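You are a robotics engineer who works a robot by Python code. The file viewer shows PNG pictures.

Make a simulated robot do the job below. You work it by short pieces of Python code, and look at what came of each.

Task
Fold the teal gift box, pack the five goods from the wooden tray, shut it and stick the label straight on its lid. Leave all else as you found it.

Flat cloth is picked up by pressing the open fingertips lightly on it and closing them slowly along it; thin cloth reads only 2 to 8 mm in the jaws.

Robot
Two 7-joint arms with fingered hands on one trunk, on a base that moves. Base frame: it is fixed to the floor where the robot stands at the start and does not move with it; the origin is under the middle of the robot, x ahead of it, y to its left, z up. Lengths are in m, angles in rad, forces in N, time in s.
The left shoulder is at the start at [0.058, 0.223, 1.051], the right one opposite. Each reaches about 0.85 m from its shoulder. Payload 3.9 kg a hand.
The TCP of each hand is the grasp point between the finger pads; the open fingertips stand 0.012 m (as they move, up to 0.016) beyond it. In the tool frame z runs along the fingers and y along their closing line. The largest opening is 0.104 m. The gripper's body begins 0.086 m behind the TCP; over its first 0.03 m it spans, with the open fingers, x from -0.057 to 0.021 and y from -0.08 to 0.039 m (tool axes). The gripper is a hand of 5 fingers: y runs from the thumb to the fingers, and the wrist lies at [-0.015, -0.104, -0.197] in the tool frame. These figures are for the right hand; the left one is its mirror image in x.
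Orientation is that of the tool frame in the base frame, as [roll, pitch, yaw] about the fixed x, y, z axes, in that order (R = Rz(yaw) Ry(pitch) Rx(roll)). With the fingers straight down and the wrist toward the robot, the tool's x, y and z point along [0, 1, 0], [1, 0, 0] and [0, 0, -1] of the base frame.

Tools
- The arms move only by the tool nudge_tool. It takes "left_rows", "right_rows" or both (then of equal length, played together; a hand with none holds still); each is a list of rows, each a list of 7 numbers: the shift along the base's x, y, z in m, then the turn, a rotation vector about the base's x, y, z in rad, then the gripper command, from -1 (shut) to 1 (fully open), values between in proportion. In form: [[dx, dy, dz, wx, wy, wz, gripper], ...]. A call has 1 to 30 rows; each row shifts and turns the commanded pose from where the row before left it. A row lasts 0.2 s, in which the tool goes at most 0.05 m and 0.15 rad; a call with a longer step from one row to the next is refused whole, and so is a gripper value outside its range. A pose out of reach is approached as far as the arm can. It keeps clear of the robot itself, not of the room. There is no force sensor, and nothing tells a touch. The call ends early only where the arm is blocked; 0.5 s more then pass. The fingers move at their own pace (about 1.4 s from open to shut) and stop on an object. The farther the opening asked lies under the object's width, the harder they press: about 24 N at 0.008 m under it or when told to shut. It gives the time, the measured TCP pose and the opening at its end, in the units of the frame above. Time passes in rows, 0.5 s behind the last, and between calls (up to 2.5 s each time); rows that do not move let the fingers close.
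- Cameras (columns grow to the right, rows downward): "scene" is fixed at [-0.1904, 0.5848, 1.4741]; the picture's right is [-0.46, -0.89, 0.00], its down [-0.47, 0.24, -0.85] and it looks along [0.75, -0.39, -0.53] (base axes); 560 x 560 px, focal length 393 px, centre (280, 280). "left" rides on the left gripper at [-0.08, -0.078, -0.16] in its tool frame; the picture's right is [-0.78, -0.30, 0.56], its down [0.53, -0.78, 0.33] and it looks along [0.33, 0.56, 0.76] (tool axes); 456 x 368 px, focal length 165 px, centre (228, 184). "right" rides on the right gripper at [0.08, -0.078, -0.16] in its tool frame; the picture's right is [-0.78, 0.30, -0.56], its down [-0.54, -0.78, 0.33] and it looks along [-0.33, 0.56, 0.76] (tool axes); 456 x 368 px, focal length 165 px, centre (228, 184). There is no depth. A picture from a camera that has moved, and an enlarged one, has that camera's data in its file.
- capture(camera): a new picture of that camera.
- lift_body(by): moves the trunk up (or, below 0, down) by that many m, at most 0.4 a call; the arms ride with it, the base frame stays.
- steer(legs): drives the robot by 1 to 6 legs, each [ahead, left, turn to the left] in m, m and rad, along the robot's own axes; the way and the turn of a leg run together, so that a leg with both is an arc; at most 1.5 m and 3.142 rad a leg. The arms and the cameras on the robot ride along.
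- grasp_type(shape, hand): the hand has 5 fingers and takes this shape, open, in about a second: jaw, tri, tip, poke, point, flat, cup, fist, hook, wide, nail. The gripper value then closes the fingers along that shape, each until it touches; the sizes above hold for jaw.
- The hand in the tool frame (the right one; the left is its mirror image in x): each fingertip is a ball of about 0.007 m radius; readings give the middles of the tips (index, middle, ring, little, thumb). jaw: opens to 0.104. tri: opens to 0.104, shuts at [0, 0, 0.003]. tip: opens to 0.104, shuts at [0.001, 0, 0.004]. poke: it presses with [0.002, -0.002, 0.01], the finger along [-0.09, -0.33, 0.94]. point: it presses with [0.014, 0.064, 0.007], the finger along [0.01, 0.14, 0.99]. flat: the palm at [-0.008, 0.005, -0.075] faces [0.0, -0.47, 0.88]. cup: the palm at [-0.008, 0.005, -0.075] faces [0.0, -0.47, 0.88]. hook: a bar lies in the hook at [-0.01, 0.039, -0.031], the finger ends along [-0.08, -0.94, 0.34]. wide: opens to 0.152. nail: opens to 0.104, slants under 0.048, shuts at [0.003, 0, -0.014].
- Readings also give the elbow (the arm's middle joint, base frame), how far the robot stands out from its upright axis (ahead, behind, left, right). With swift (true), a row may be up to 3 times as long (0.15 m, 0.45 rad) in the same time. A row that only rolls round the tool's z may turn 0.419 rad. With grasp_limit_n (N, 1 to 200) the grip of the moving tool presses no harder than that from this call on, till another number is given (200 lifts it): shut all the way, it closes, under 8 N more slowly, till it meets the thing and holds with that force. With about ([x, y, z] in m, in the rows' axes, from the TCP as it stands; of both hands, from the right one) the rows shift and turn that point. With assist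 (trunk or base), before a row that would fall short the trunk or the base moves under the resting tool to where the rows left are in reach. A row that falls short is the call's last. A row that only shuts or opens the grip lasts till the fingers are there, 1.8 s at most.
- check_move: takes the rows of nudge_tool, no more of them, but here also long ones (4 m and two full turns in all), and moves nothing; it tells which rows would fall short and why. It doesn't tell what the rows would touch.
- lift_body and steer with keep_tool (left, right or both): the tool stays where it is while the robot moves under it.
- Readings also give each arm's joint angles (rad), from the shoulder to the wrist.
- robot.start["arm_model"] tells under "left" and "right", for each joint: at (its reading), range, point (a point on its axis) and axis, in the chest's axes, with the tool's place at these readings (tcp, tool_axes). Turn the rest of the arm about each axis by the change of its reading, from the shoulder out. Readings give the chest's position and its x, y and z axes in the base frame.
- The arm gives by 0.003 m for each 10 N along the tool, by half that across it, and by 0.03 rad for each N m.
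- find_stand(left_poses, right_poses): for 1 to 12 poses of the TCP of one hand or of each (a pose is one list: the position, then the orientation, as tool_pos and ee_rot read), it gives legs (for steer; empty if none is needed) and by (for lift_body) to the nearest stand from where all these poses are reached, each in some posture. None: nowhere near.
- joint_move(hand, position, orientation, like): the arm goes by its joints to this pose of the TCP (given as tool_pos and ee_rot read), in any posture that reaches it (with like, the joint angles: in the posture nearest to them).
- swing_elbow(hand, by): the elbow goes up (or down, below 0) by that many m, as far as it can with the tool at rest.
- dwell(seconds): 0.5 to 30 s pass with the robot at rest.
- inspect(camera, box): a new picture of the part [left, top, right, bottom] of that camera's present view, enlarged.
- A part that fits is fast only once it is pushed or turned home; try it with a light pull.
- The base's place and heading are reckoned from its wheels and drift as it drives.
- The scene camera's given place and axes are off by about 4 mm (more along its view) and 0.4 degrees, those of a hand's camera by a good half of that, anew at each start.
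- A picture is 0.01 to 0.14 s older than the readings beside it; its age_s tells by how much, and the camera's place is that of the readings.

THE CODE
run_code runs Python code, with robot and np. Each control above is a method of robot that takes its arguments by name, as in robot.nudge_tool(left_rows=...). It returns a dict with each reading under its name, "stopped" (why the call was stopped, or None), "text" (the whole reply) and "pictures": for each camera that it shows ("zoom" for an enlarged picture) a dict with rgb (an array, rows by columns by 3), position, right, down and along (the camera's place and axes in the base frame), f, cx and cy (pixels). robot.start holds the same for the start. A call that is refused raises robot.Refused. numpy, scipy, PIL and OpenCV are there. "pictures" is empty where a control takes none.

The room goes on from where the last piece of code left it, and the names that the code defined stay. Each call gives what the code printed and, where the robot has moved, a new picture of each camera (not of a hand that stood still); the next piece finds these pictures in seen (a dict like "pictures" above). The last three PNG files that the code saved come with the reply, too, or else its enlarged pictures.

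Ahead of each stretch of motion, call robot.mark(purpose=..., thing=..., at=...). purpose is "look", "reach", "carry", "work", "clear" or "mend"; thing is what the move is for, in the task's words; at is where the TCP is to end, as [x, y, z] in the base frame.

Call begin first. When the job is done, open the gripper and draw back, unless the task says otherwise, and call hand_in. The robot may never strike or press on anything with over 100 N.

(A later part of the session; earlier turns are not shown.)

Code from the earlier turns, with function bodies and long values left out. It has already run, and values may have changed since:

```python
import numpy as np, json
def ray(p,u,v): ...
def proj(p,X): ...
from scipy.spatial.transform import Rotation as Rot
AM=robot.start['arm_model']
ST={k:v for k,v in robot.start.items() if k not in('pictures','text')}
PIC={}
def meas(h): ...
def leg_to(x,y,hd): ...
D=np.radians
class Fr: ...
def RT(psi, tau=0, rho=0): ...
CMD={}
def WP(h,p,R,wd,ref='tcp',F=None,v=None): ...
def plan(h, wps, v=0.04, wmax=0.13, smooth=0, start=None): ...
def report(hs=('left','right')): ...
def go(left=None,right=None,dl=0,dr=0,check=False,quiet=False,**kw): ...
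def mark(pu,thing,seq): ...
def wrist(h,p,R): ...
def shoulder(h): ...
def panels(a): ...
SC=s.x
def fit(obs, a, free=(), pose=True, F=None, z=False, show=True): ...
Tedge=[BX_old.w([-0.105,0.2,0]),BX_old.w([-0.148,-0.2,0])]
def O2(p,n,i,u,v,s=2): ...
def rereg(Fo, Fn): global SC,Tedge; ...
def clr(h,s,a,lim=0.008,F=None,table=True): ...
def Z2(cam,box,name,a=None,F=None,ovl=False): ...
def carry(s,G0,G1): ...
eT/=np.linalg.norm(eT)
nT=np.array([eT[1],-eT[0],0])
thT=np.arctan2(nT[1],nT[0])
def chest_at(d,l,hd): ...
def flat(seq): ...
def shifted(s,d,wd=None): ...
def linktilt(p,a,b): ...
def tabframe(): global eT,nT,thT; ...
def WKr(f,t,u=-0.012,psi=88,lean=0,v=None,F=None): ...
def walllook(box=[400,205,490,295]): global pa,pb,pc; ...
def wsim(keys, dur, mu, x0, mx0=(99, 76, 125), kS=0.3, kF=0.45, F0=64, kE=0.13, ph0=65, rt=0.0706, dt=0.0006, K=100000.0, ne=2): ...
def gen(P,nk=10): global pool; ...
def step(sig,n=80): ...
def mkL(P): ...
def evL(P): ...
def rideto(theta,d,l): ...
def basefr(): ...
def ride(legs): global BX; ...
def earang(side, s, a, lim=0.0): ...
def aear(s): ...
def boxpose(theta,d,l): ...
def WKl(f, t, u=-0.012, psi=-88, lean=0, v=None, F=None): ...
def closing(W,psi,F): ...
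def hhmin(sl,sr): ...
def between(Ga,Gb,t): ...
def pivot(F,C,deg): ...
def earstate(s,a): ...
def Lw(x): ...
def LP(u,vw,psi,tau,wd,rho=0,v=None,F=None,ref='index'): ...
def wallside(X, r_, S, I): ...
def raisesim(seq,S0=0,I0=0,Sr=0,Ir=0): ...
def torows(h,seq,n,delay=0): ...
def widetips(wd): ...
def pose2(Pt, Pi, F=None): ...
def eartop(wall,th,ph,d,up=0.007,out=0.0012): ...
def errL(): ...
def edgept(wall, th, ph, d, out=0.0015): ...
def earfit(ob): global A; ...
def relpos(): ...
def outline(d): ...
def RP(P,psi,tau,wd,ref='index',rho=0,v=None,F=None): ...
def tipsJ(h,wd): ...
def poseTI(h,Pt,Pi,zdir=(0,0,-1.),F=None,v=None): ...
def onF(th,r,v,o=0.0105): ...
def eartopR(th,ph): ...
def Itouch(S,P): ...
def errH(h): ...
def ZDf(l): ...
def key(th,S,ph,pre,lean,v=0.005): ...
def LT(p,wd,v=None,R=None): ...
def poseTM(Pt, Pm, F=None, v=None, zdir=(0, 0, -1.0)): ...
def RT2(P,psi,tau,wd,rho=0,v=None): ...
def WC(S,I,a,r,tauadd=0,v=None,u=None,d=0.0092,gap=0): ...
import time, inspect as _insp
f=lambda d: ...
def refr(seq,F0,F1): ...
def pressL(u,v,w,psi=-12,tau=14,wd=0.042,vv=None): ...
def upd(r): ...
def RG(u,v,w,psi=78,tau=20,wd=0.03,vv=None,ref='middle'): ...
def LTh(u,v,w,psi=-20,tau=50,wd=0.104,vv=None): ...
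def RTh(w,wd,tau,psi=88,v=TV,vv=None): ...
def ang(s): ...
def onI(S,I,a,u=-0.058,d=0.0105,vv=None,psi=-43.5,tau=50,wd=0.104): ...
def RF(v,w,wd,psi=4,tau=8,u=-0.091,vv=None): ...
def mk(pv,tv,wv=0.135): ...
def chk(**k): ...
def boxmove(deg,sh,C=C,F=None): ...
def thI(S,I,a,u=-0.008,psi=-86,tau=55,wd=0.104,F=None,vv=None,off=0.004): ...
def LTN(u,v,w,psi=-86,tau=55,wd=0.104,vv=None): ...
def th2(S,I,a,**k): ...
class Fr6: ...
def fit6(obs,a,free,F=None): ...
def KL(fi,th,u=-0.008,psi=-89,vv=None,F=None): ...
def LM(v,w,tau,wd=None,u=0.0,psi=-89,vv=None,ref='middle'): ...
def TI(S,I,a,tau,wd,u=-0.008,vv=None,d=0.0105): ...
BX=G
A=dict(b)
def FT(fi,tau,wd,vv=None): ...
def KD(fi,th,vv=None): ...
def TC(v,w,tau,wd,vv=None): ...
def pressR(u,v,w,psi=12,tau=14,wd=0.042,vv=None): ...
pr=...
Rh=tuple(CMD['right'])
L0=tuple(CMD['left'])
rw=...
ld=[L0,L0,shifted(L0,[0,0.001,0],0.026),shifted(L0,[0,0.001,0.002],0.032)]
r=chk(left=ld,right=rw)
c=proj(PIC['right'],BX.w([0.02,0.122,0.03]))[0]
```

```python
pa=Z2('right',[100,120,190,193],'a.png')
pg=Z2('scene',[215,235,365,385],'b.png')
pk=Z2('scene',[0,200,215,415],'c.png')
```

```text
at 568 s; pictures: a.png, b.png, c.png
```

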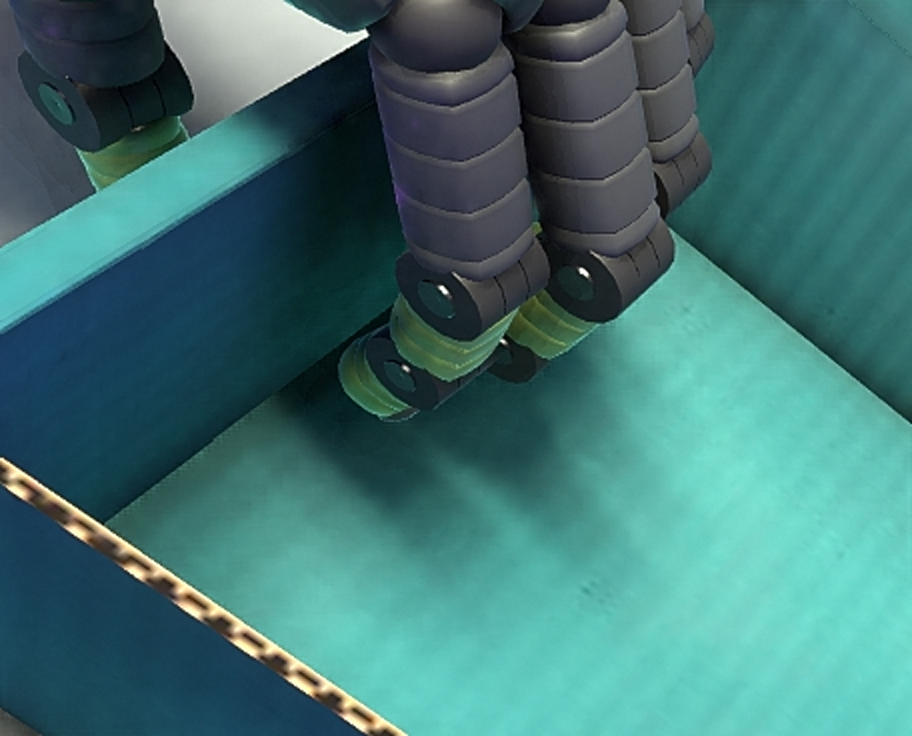

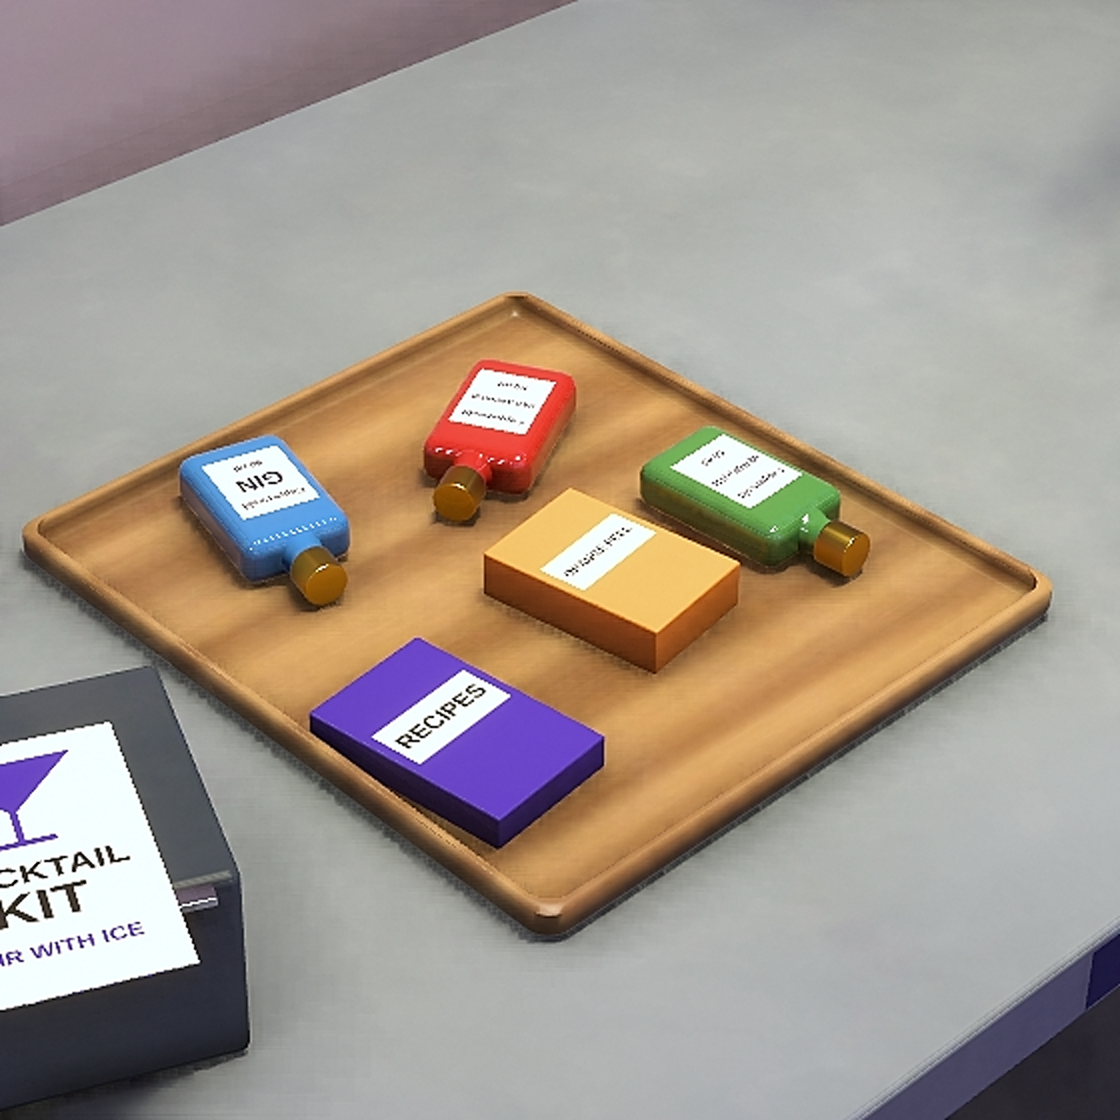

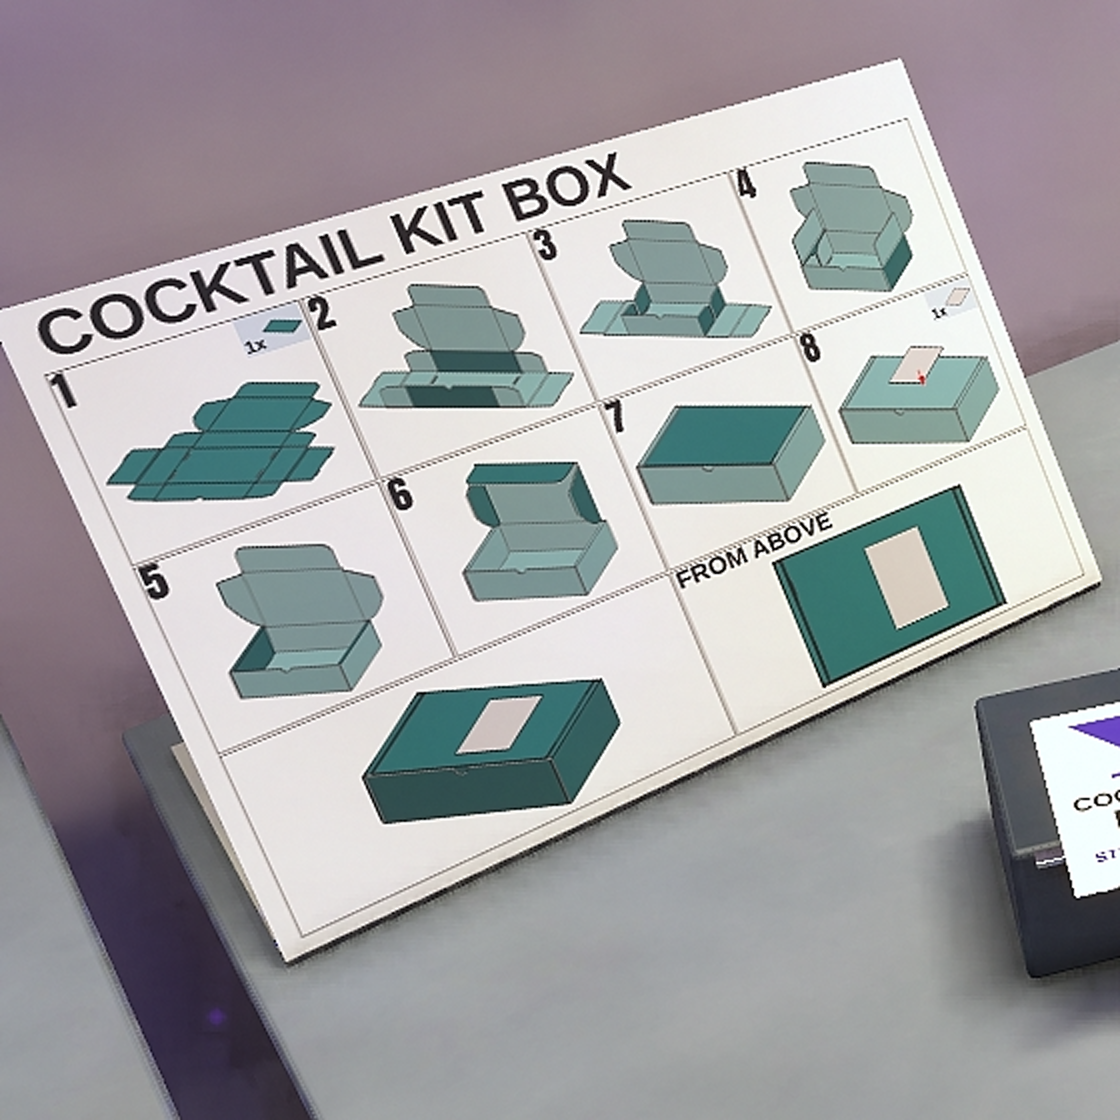

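```python
print(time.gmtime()[3:6]); print(SC)
TF=Fr(np.r_[Tedge[0][:2],BX.O[2]],thT)
def onT(p,u,v,w0):
    o,d=ray(p,u/2,v/2);o=TF.b(o);d=TF.R.T@d;return o+d*(w0-o[2])/d[2]
def hgt(p,top,bot,w0):
    b=onT(p,*bot,w0);f_=lambda h:np.linalg.norm(proj(p,TF.w(b+[0,0,h]))[0]*2-top);hs=np.arange(0,0.1,0.0005);return hs[np.argmin([f_(h) for h in hs])]
print('h purple',hgt(pg,(499,820),(499,846),0.006),'orange',hgt(pg,(657,634),(656,671),0.006),'tray',hgt(pg,(548,905),(548,940),0))
def rect(p,pts,w0):
    Q=np.array([onT(p,*q,w0) for q in pts])[:,:2];c=Q.mean(0);e1=(Q[0]+Q[3]-Q[1]-Q[2])/2;e2=(Q[0]+Q[1]-Q[2]-Q[3])/2
    return np.round(c,4),round(np.linalg.norm(e1),4),round(np.linalg.norm(e2),4),round(np.degrees(np.arctan2(e1[1],e1[0])),1)
print('purple',rect(pg,[(415,638),(604,735),(499,820),(311,717)],0.018))
print('orange',rect(pg,[(571,490),(740,564),(657,634),(484,555)],0.024))
print('green',rect(pg,[(703,423),(842,490),(778,543),(637,468)],0.024),onT(pg,853,555,0.016))
print('red',rect(pg,[(578,370),(530,466),(423,446),(481,357)],0.024),onT(pg,455,502,0.016))
print('blue',rect(pg,[(274,432),(352,520),(252,560),(177,458)],0.024),onT(pg,325,583,0.016))
print('tray',[np.round(onT(pg,*q,0.013)[:2],3).tolist() for q in[(520,290),(1056,582),(548,915),(18,530)]])
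print('box',TF.b(BX.O),np.degrees(BX.th-thT),'base',TF.b(np.r_[ST['robot x, y, heading'][:2],0.8]),np.degrees(ST['robot x, y, heading'][2]-thT))
print('sh',TF.b(shoulder('left')),TF.b(shoulder('right')),ST['stands out'],ST['trunk travel left (down, up)'])
```

```text
(13, 56, 26)
[-0.01389545 -0.0394791  -0.00438193  0.00169733 -0.00301235  0.02901678]
h purple 0.0115 orange 0.0165 tray 0.015
purple (array([0.2048, 0.3864]), np.float64(0.0854), np.float64(0.057), np.float64(8.6))
orange (array([0.233 , 0.2843]), np.float64(0.0784), np.float64(0.0537), np.float64(10.1))
green (array([0.2375, 0.2118]), np.float64(0.07), np.float64(0.0431), np.float64(4.4)) [0.18197028 0.20717487 0.016     ]
red (array([0.336 , 0.2455]), np.float64(0.0711), np.float64(0.0426), np.float64(-59.6)) [0.30863132 0.29557591 0.016     ]
blue (array([0.3549, 0.3531]), np.float64(0.0723), np.float64(0.0426), np.float64(-14.1)) [0.30165554 0.36614801 0.016     ]
tray [[0.414, 0.166], [0.122, 0.16], [0.118, 0.423], [0.41, 0.43]]
box [ 0.15941584 -0.27410809  0.        ] 18.898944105164894 base [-0.48713793 -0.37428114 -0.00149978] 16.874244388311865
sh [-0.49985059 -0.1445226   0.25280376] [-0.37038409 -0.57143667  0.25340269] [0.704, 0.422, 0.371, 0.498] [-0.177, 0.215]
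at 568 s; pictures: none, as the robot has not moved
```

```python
def TP(d,l,w,psi,tau=0,wd=0.1,h='left',ref='tcp',F=None,v=None): return WP(h,[d,l,w],RT(psi,tau),wd,ref,F=F or TF,v=v)
def flat(s): return [*map(float,s[0]),*map(float,Rot.from_matrix(s[1]).as_euler('xyz'))]
grips={'red':TP(0.336,0.2455,0.017,30),'blue':TP(0.346,0.355,0.017,-14),'green':TP(0.228,0.21,0.017,4),'orange':TP(0.233,0.28,0.017,10),'purple':TP(0.205,0.378,0.015,9)}
for (db,lb,hb) in((-0.425,0.08,-5),(-0.425,0.06,-10),(-0.43,0.04,-15)):
    CH,b_=chest_at(db,lb,np.degrees(thT)+hb);sh=CH[0]+CH[1]@np.array(AM['left']['point'][1])
    NB=Fr(TF.w([0.145,-0.06,0]),thT+D(0))
    pl_={'R':TP(0.01,-0.076,0.02,-90,F=NB),'B':TP(0.01,-0.03,0.02,0,F=NB),'P':TP(0.01,0.065,0.02,0,F=NB)}
    print(db,lb,hb,np.round(TF.b(sh),3),{k:round(float(np.linalg.norm(wrist('left',s[0],s[1])-sh)),3) for k,s in {**grips,**pl_}.items()})
r=robot.find_stand(left_poses=[flat(s) for s in {**grips,**pl_}.values()]);print(r['text'][:400])
```

```text
-0.425 0.08 -5 [-0.351  0.298  0.253] {'red': 0.598, 'blue': 0.609, 'green': 0.483, 'orange': 0.481, 'purple': 0.46, 'R': 0.618, 'B': 0.55, 'P': 0.49}
-0.425 0.06 -10 [-0.332  0.271  0.253] {'red': 0.576, 'blue': 0.596, 'green': 0.46, 'orange': 0.462, 'purple': 0.447, 'R': 0.588, 'B': 0.518, 'P': 0.46}
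-0.43 0.04 -15 [-0.319  0.242  0.253] {'red': 0.56, 'blue': 0.59, 'green': 0.445, 'orange': 0.45, 'purple': 0.442, 'R': 0.562, 'B': 0.489, 'P': 0.433}
legs: [[0.375, 0.225, 0.0]]
by: 0.0
at 568 s; pictures: scene
```

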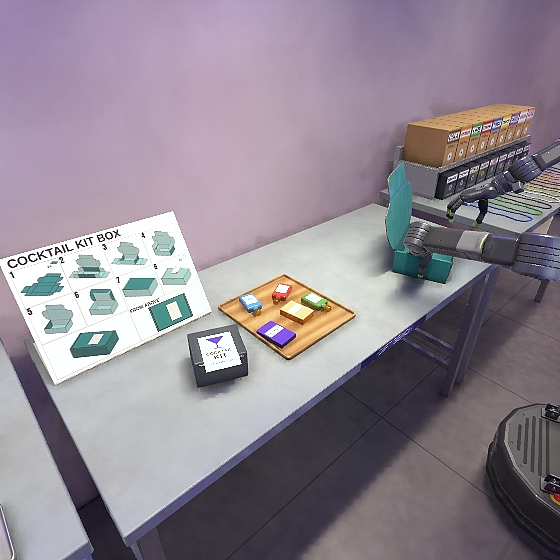

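```python
L0=tuple(CMD['left'])
pz=[shifted(L0,[0,0.0015,0],0.004)]
mark('reach','left wall of the gift box',pz)
go(left=pz,quiet=True);go(left=pz,quiet=True);report(['left'])
CH,b_=chest_at(-0.43,0.05,np.degrees(thT)-11);leg=leg_to(*b_);print(leg)
x0,y0,h0=ST['robot x, y, heading']
for k in(0.25,0.5,0.75,1):
    t=leg[2]*k;M=np.array([[np.sin(t),-(1-np.cos(t))],[1-np.cos(t),np.sin(t)]])/t;d=np.array([[np.cos(h0),-np.sin(h0)],[np.sin(h0),np.cos(h0)]])@M@(np.array(leg[:2])*k)
    Bk=Fr(np.r_[x0+d[0],y0+d[1],BX.O[2]],h0+t);print(np.round(TF.b(Bk.O)[:2],3),np.round(TF.b(Bk.w(basefr().b(BX.O)))[:2],3),round(np.degrees(BX.th+t-thT)))
Bend=Bk
```

```text
left tcp [-0.0062  0.1261  0.0291] err mm [-0.2 -4.2  1.1] rot deg [ 0.1  0.1 -0.1] w 0.0108 elbow [-0.26   0.393  0.27 ] q [1.826, 0.272, -2.039, 0.82, -0.337, 1.011, 1.735]
    idx [-0.0129  0.1151  0.028 ] mid [0.0051 0.1156 0.0281] thumb [-0.0063  0.1358  0.0258]
t 569.0 chest [0.0719, -0.7049, 1.0604]
[0.07971376158323629, 0.42503759214564385, -0.48649734108159487]
[-0.492 -0.266] [ 0.162 -0.245] 12
[-0.485 -0.159] [ 0.167 -0.217] 5
[-0.464 -0.053] [ 0.176 -0.19 ] -2
[-0.43  0.05] [ 0.189 -0.164] -9
at 569 s; pictures: scene, left
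```

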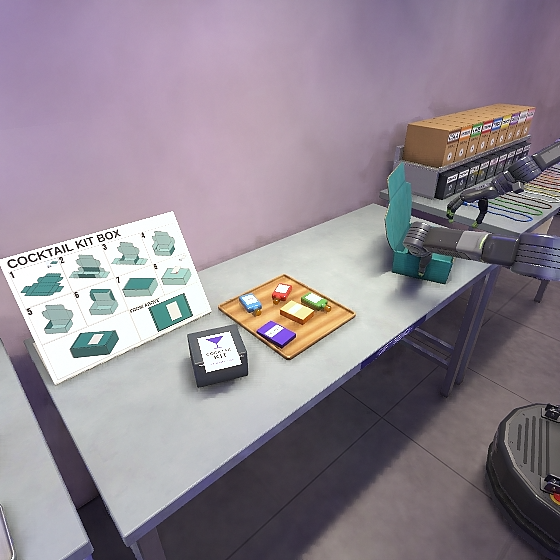

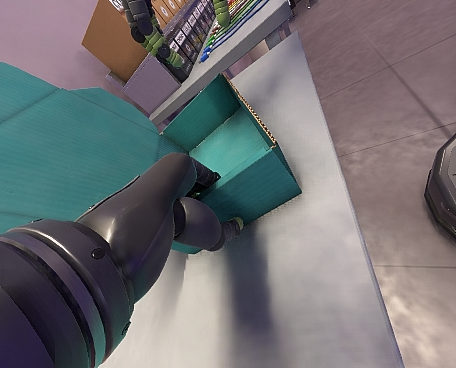

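```python
robot.mark(purpose='carry',thing='gift box, beside the wooden tray',at=[float(x) for x in Bend.w(basefr().b(CMD['left'][0]))])
r=ride([leg]);report()
pa=Z2('right',[60,60,340,286],'a.png',ovl=True);pb=Z2('left',[120,50,370,252],'b.png',ovl=True);pc=Z2('scene',[200,170,480,450],'c.png',ovl=True)
```

```text
base [-0.0072, -0.2941, 0.083] None
left tcp [-0.0007  0.1282  0.028 ] err mm [ 5.3 -2.1  0. ] rot deg [ 0.1  0.  -0. ] w 0.0065 elbow [-0.257  0.396  0.272] q [1.826, 0.272, -2.039, 0.82, -0.337, 1.009, 1.737]
    idx [-0.0057  0.1172  0.0259] mid [0.0105 0.1191 0.0257] thumb [-0.0002  0.138   0.0245]
right tcp [-0.0773 -0.0398  0.1497] err mm [ 7.7  0.2 -0.3] rot deg [-0.1 -0.1  0.1] w 0.0581 elbow [-0.378 -0.315  0.395] q [2.337, 0.703, -2.086, 1.92, 1.215, -0.925, 1.216]
    idx [-0.0423 -0.0291  0.151 ] mid [-0.0388 -0.0456  0.1517] thumb [-0.1142 -0.045   0.1407]
t 572.3 chest [0.0149, -0.2913, 1.0603]
at 572 s; pictures: scene, right, left, a.png, b.png, c.png
```

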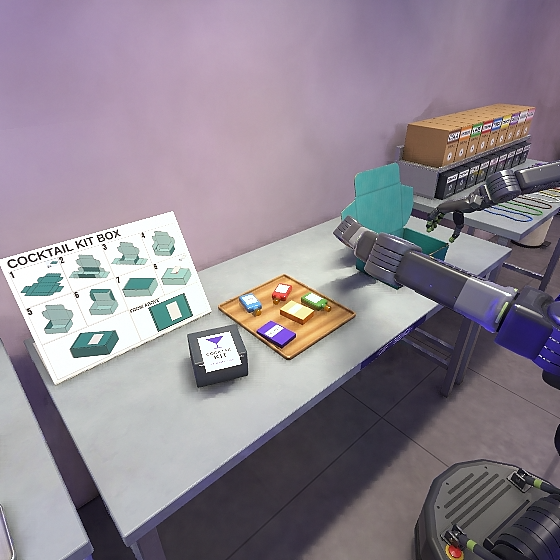

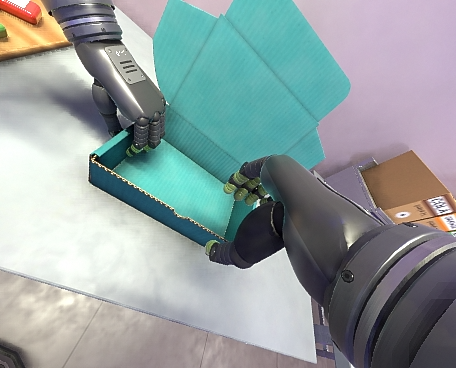

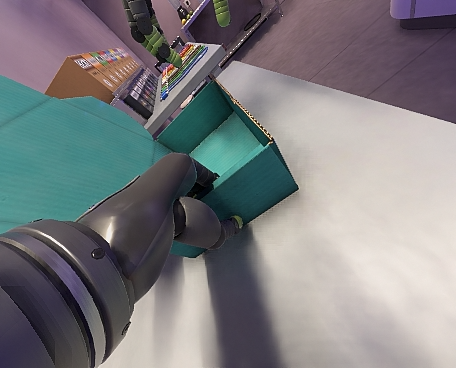

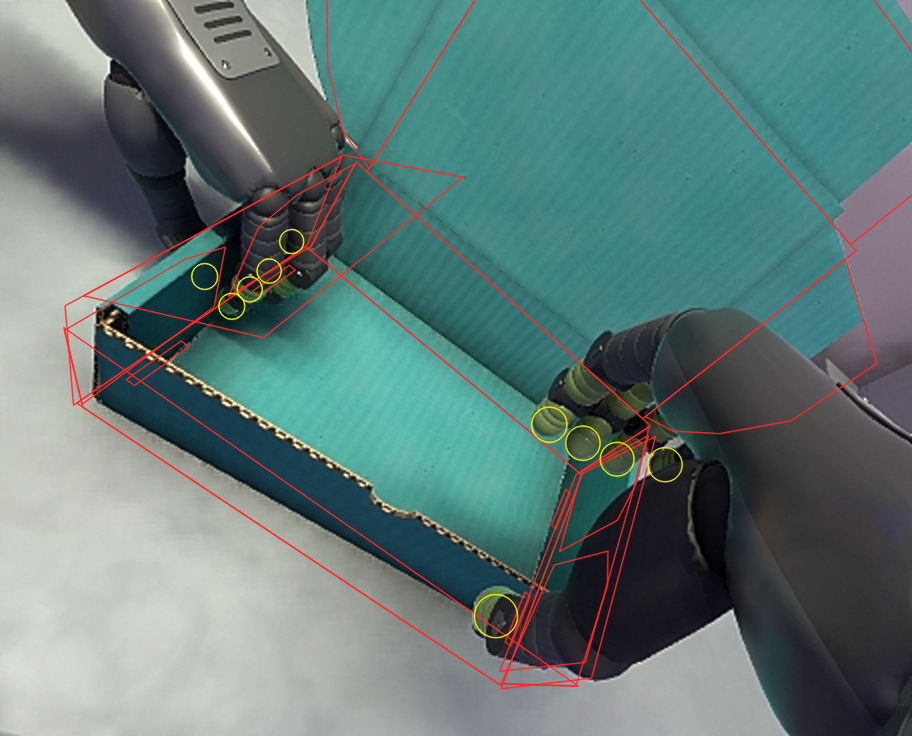

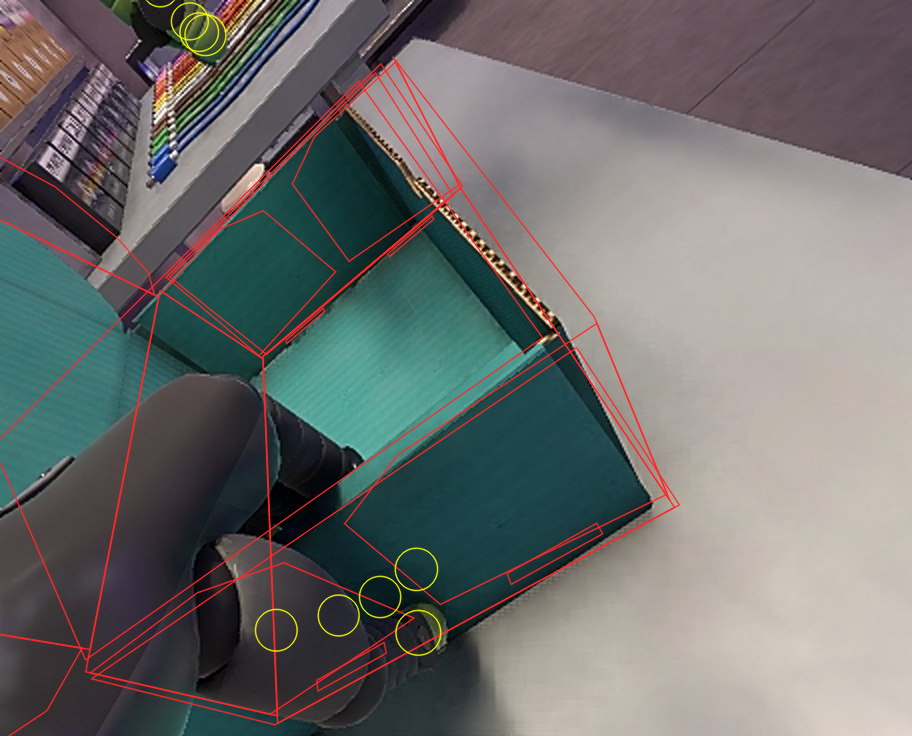

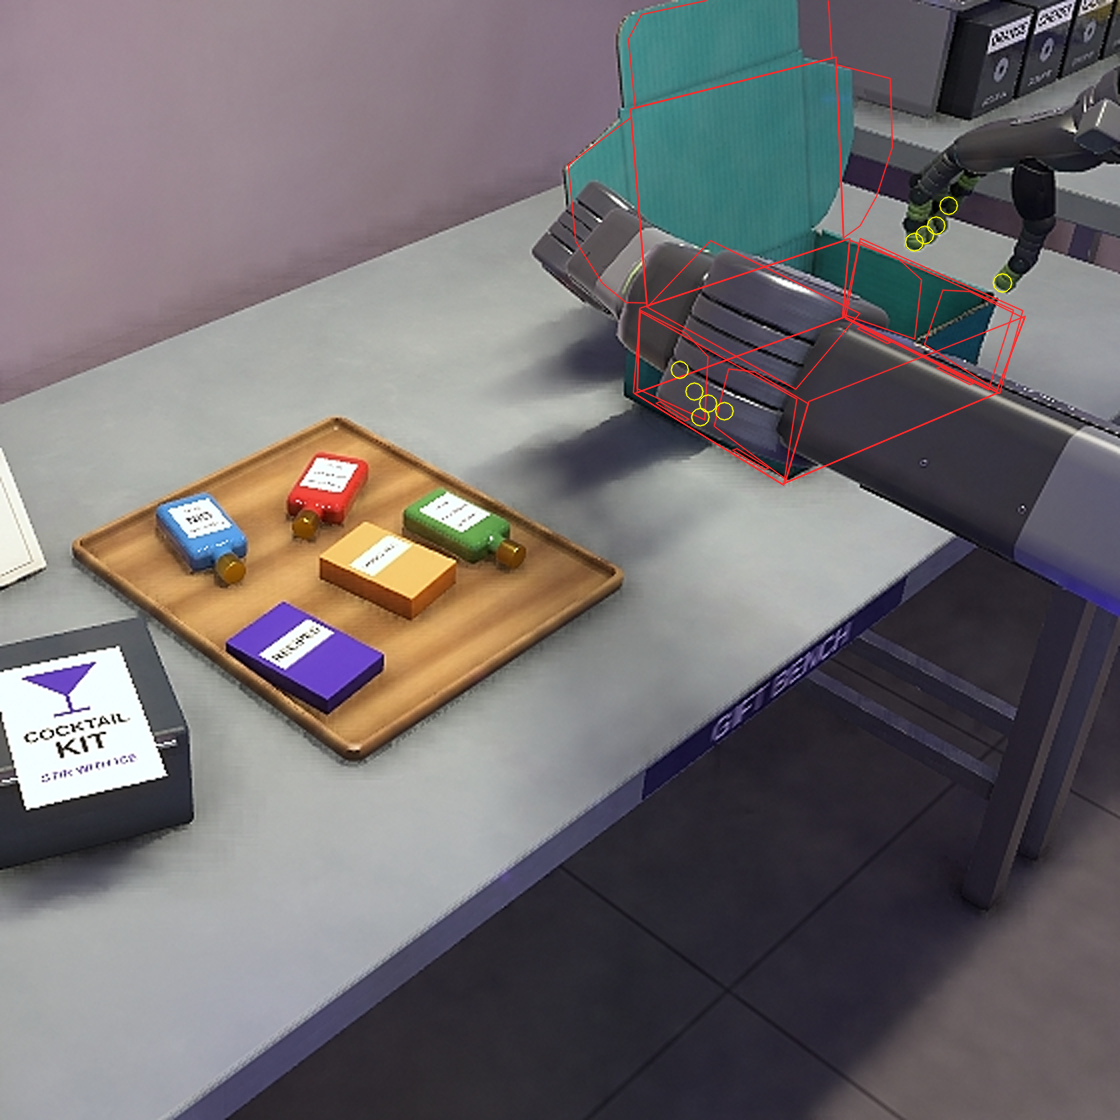

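```python
CMD['left'][0]=meas('left')[0]-BX.R@np.array([-0.0002,-0.0042,0.0011]);CMD['right'][0]=meas('right')[0]-BX.R@np.array([0.0016,-0.0022,0.0001])
if '_panels' not in globals(): _panels=panels
def panels(a):
    P=_panels(a);P['in']=np.array([(-.083,-.1205,.003),(-.083,.1205,.003),(.083,.1205,.003),(.083,-.1205,.003)]);P['out']=np.array([(-.0845,-.1318,.001),(-.0845,.1318,.001),(.0845,.1318,.001),(.0845,-.1318,.001)]);return P
A.update(SL=88.5,IL=181.5,SR=88.5,IR=181.5,eFL=90,eBL=90,eFR=90,eBR=90,F=85,B=85)
pa=Z2('right',[60,0,360,242],'a.png');pb=Z2('left',[120,50,370,252],'b.png');pc=Z2('scene',[330,155,470,295],'c.png')
```

```text
at 572 s; pictures: a.png, b.png, c.png
```

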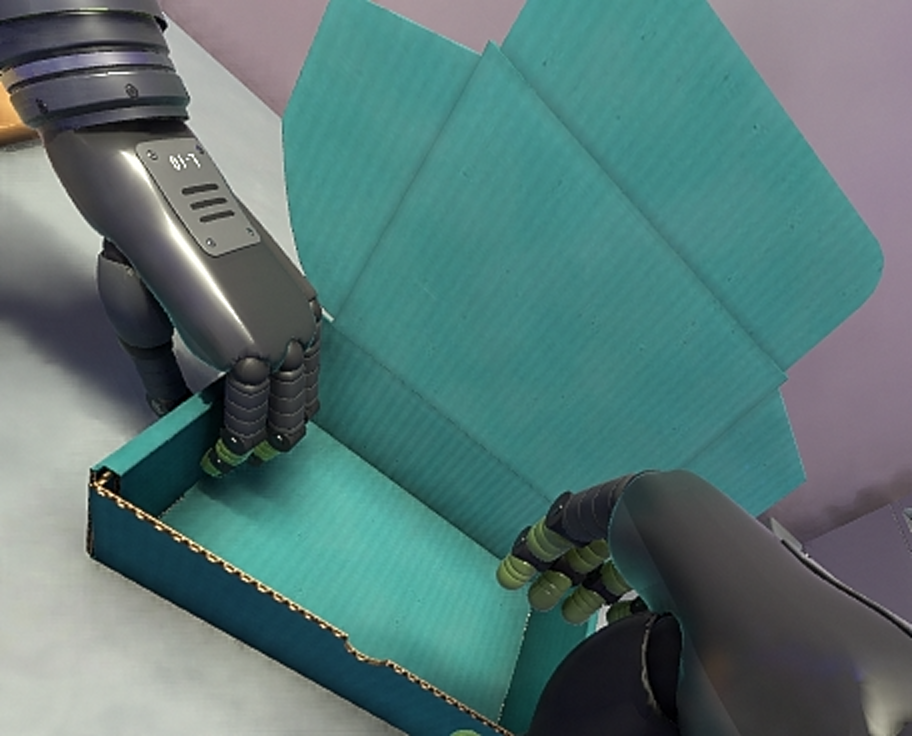

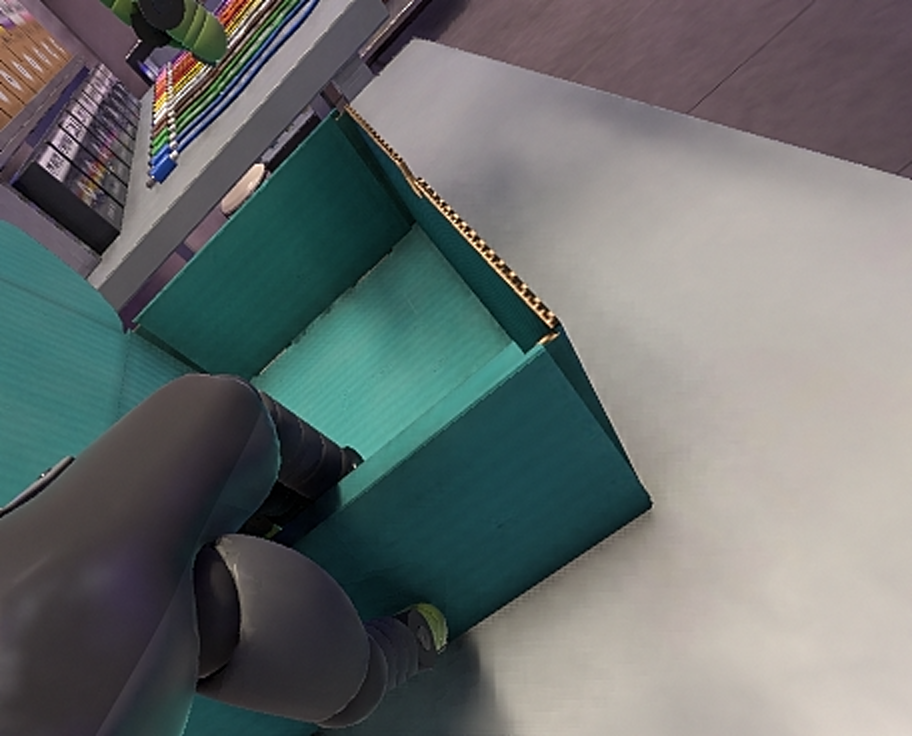

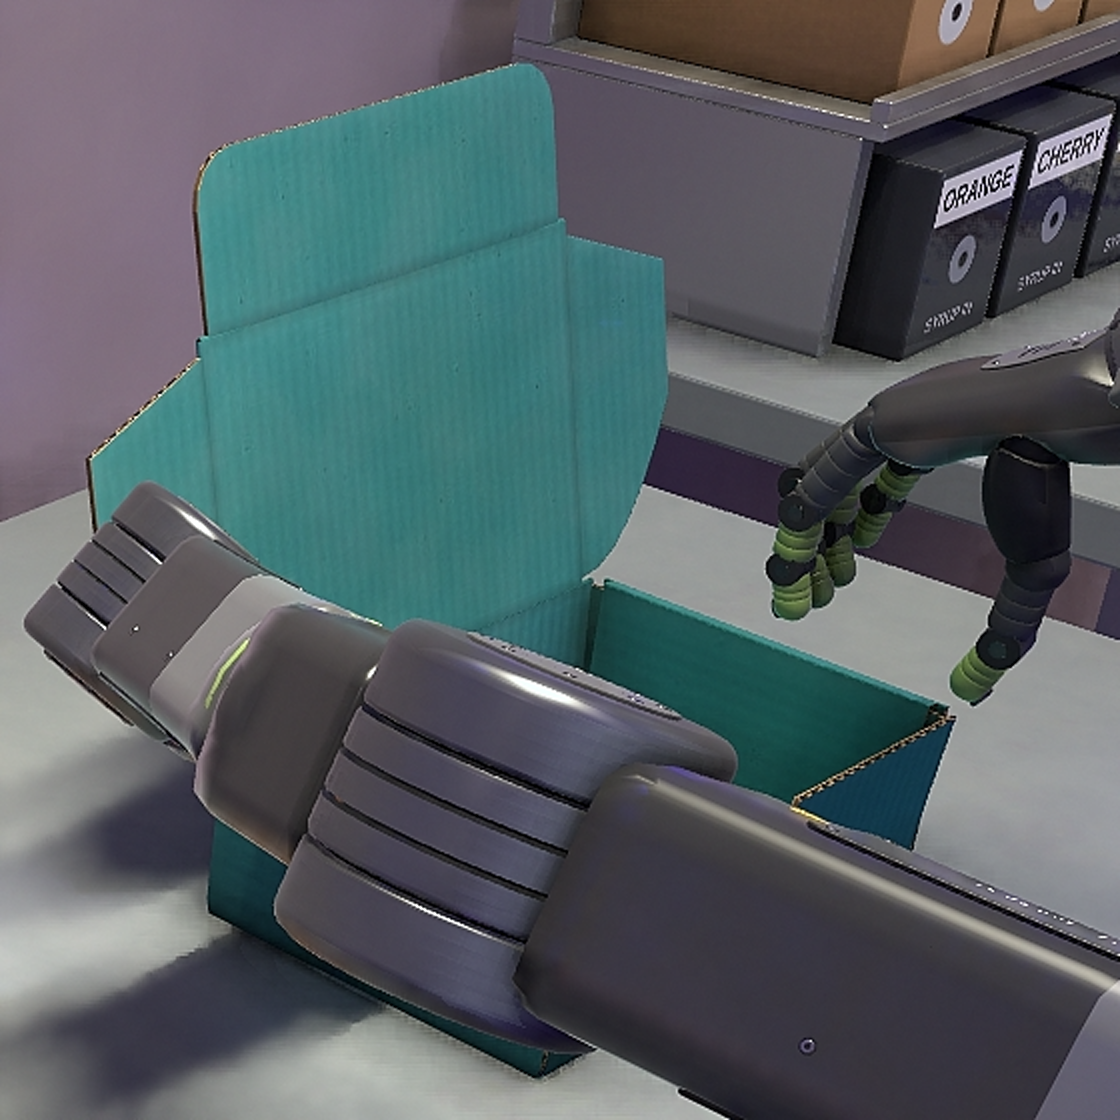

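```python
oh=[O2(pa,'lid',2,488,42),O2(pa,'lid',3,787,378),O2(pa,'F',2,97,481),O2(pa,'out',1,88,555),O2(pa,'fR',4,805,480),O2(pb,'F',2,551,324),O2(pb,'F',3,343,107),O2(pb,'out',1,652,506),O2(pb,'in',0,415,222),O2(pb,'B',3,130,330)]
os_=[O2(pc,'lid',2,198,339),O2(pc,'lid',3,565,219),O2(pc,'fL',4,91,459),O2(pc,'fR',4,663,258),O2(pc,'B',3,592,580),O2(pc,'F',3,951,717),O2(pc,'out',2,208,912),O2(pc,'out',1,540,1077)]
Gh,bh=fit(oh,A,['lid']);Gs,bs=fit(os_,A,['lid'])
print(Gh.b(Gs.O),np.degrees(Gs.th-Gh.th))
pt=Z2('right',[0,0,110,89],'a.png')
```

```text
shift [0.0197 0.003  0.    ] turn 5.67 heading 12.45 {'lid': np.float64(-7.1)} res mm [-1.   2.  -1.4  2.3 -0.3  2.1 -0.3  1.  -1.1  1.  -0.9  0.4 -1.  -1.2  0.5  1.8  2.   3.  -2.6  0.6]
shift [ 0.0184 -0.0025 -0.    ] turn 6.59 heading 13.37 {'lid': np.float64(-9.1)} res mm [ 1.2  0.8  0.1  0.5 -0.3 -0.1 -1.2  0.   0.6 -1.4  2.1 -2.  -1.4 -0.1 -1.1  1.6]
[-0.0018749  -0.00539653 -0.00000001] 0.927080081450824
at 572 s; pictures: a.png
```

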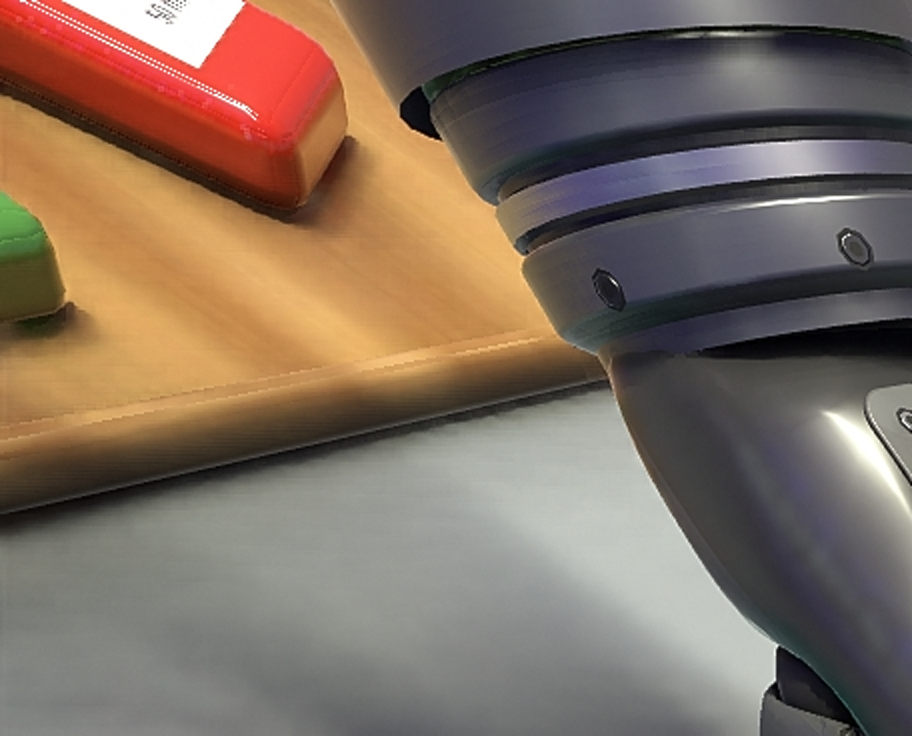

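```python
rereg(Fr(Gs.O,Gh.th+D(0.3)),Gh);BX=Gh;A=dict(bh);A['lid']=-8
thT=thT-D(0.3);nT=np.array([np.cos(thT),np.sin(thT),0])[:len(nT)];eT=np.array([-np.sin(thT),np.cos(thT),0])[:len(eT)]
TF=Fr(np.r_[Tedge[0][:2],BX.O[2]],thT)
print('box',TF.b(BX.O),np.degrees(BX.th-thT),'base',TF.b(np.r_[ST['robot x, y, heading'][:2],0.8]),np.degrees(ST['robot x, y, heading'][2]-thT),'sh',TF.b(shoulder('left')),TF.b(shoulder('right')))
NB=Fr(TF.w([0.148,-0.055,0]),thT+D(-7))
L0=tuple(CMD['left'])
def lerpF(F0,F1,k): return Fr(F0.O*(1-k)+F1.O*k,F0.th*(1-k)+F1.th*k)
dg=[carry(L0,BX,lerpF(BX,NB,k)) for k in(0.08,0.24,0.45,0.66,0.84,0.96,1)]
def shF(s,F,d,wd=None): return (s[0]+F.R@np.array(d,float),s[1],s[2] if wd is None else wd)
e=dg[-1]
rel=[shF(e,NB,[0,0,0],0.016),shF(e,NB,[0,0,0.008],0.03)]
def toRed(psi,via,wd=0.125):
    c=(0.3305,0.2555) if psi<0 else (0.336,0.2455)
    w=[shF(e,NB,[0,0,0.085],0.04)+(0.035,)]
    if via: w.append(TP(0.17,0.17,0.14,via[0],via[1],0.07))
    w+=[TP(c[0]-0.01,c[1],0.10,psi,0,wd),TP(c[0],c[1],0.017,psi,0,wd)]
    return plan('left',w,v=0.045,wmax=0.145,smooth=1,start=rel[-1])
def chk2(h,seq):
    if len(seq)>30: seq=seq[::-1][::int(np.ceil(len(seq)/30))][::-1]
    return chk(**{h:seq})
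print('direct -60',chk2('left',dg+rel+toRed(-60,None)))
for via in((-30,45),(-15,50),(0,55)):
    for psi in(-60,30):
        s=toRed(psi,via);print(via,psi,len(s),chk2('left',dg+rel+s))
```

```text
box [ 0.20089098 -0.17525495  0.        ] -3.151761369153527 base [-0.43817108  0.0368358  -0.00149979] -10.843391793585385 sh [-0.33641587  0.24770715  0.25262627] [-0.41948409 -0.19059967  0.25318059]
direct -60 left hand would fall short: row 20 (row 20: joint 4 at its end (1 is at the shoulder); short by 0.043 m and 0.0 rad; the last pose is in reach with the trunk moved by -0.
(-30, 45) -60 20 left hand would fall short: row 29 (row 29: joint 4 at its end (1 is at the shoulder); short by 0.033 m and 0.0 rad; the last pose is in reach with the trunk moved by -0.
(-30, 45) 30 23 every row is in reach
(-15, 50) -60 24 left hand would fall short: row 17 (row 17: the arm is stretched; short by 0.024 m and 0.0 rad; the last pose is in reach with the trunk moved by -0.15 m; with assist the
(-15, 50) 30 24 every row is in reach
(0, 55) -60 27 left hand would fall short: row 18 (row 18: joint 4 at its end (1 is at the shoulder); short by 0.019 m and 0.0 rad; the last pose is in reach with the trunk moved by -0.
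(0, 55) 30 25 every row is in reach
at 572 s; pictures: scene
```

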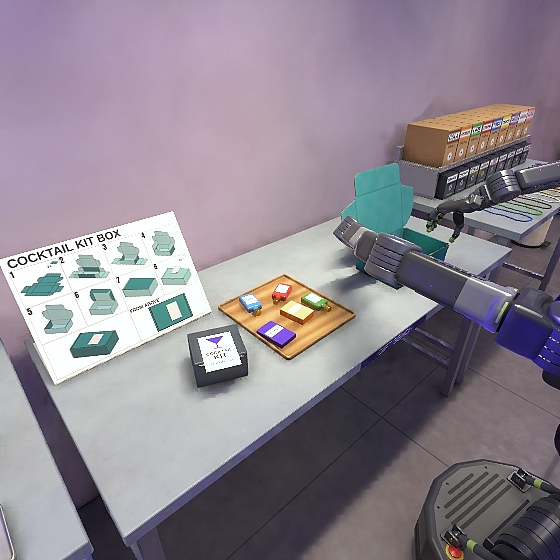

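```python
s0=dg+rel+toRed(30,(-30,45),0.07)
def via(seq,wps): return plan('left',wps,v=0.045,wmax=0.145,start=seq[-1])
def thin(seq,k): return seq[::-1][::k][::-1]
for ps in(90,-90):
    s=via(s0,[TP(0.32,0.24,0.13,30,0,0.04),TP(0.0,0.074*np.sign(ps),0.125,ps,0,0.04,F=NB),TP(0.0,0.074*np.sign(ps),0.016,ps,0,0.04,F=NB)])
    print(ps,len(s),chk(left=thin(s0,2)+thin(s,2)))
s=via(s0,[TP(0.33,0.35,0.1,-14),TP(0.346,0.355,0.017,-14),TP(0.3,0.33,0.13,-14),TP(0.0,-0.075,0.13,0,F=NB),TP(0.0,-0.075,0.016,0,F=NB)])
print(chk(left=thin(s0,2)+thin(s,2)))
```

```text
90 12 every row is in reach
-90 21 every row is in reach
every row is in reach
at 572 s; pictures: scene
```

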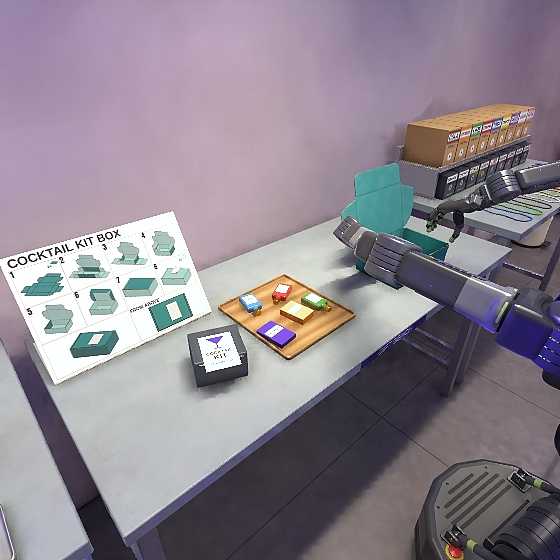

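```python
R0=tuple(CMD['right'])
ra=plan('right',[WP('right',[-0.16,-0.27,0.15],RT(5,20),0.07,F=NB)],v=0.03)
def GP(c,psi,w,wd,dx=0.0,F=None,v=None):
    R=RT(psi,0);p=np.r_[c,w]+R@np.array([dx,0,0]);return WP('left',p,R,wd,F=F or TF,v=v)
redc=np.array([0.336,0.2455])
tr=plan('left',[shF(e,NB,[0,0,0.085],0.04)+(0.035,),TP(0.17,0.17,0.14,-30,45,0.06),GP(redc-[0.02,0.008],30,0.105,0.072,-0.006),GP(redc,30,0.075,0.072,-0.006,v=0.03)],v=0.045,wmax=0.145,smooth=1,start=rel[-1]);tr.append(tr[-1])
print([(i,clr('left',s,A,0.008,F=NB)) for i,s in enumerate(tr) if clr('left',s,A,0.008,F=NB)])
print(clr('left',TP(0.008,0.074,0.016,90,0,0.056,F=NB)[:3],A,0.03,F=NB))
r=chk2('left',dg+rel+tr);print(r,chk(right=ra))
if 'every row' in r:
    mark('carry','gift box, beside the wooden tray',dg)
    go(left=dg+rel,right=ra,quiet=True)
    mark('reach','red bottle',tr)
    go(left=tr);BX=NB
    pb=Z2('left',[150,130,380,315],'b.png');pa=Z2('right',[0,0,300,242],'a.png',ovl=True);pc=Z2('scene',[200,170,480,450],'c.png',ovl=True)
```

```text
[(0, {'index-IL': 7})]
{'thumb-base': 4, 'index-base': 3, 'ring-base': 6, 'little-base': 19, 'middle-base': 2, 'cam-lid': 7, 'middle-eFL': -2, 'index-eFL': 18, 'ring-eFL': -4, 'little-eFL': 7, 'middle-eBL': 2, 'index-eBL': 8, 'ring-eBL': 19, 'middle-SL': -1, 'index-SL': 12, 'ring-SL': 1, 'little-SL': 11, 'middle-IL': -10, 'index-IL': 4, 'ring-IL': -8, 'little-IL': 3, 'thumb-in': 4, 'index-in': 3, 'ring-in': 6, 'little-in': 19, 'middle-in': 2, 'thumb-out': 6, 'index-out': 5, 'ring-out': 8, 'little-out': 21, 'middle-out': 4, 'thumb-table': 7, 'index-table': 6, 'ring-table': 9, 'little-table': 22, 'middle-table': 5}
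every row is in reach every row is in reach
left tcp [0.117  0.4189 0.0755] err mm [ 1.9 -3.7  0.5] rot deg [-0.   0.2  0.1] w 0.0713 elbow [-0.256  0.494  0.312] q [1.983, 0.501, -2.056, 0.923, 1.354, -1.143, 1.234]
    idx [0.1563 0.4374 0.0713] mid [0.1465 0.4514 0.0719] thumb [0.0798 0.3946 0.0722]
right tcp [-0.2365 -0.1428  0.1478] err mm [ 0.7 -1.4 -2.2] rot deg [-0.1 -0.1 -0.1] w 0.0685 elbow [-0.612 -0.377  0.28 ] q [2.477, 1.45, -2.124, 2.47, 0.923, -1.016, 1.082]
    idx [-0.1957 -0.1363  0.1583] mid [-0.1959 -0.1529  0.1586] thumb [-0.276  -0.1436  0.1302]
t 580.6 chest [0.0145, -0.2912, 1.0582]
at 581 s; pictures: scene, right, left, b.png, a.png, c.png
```

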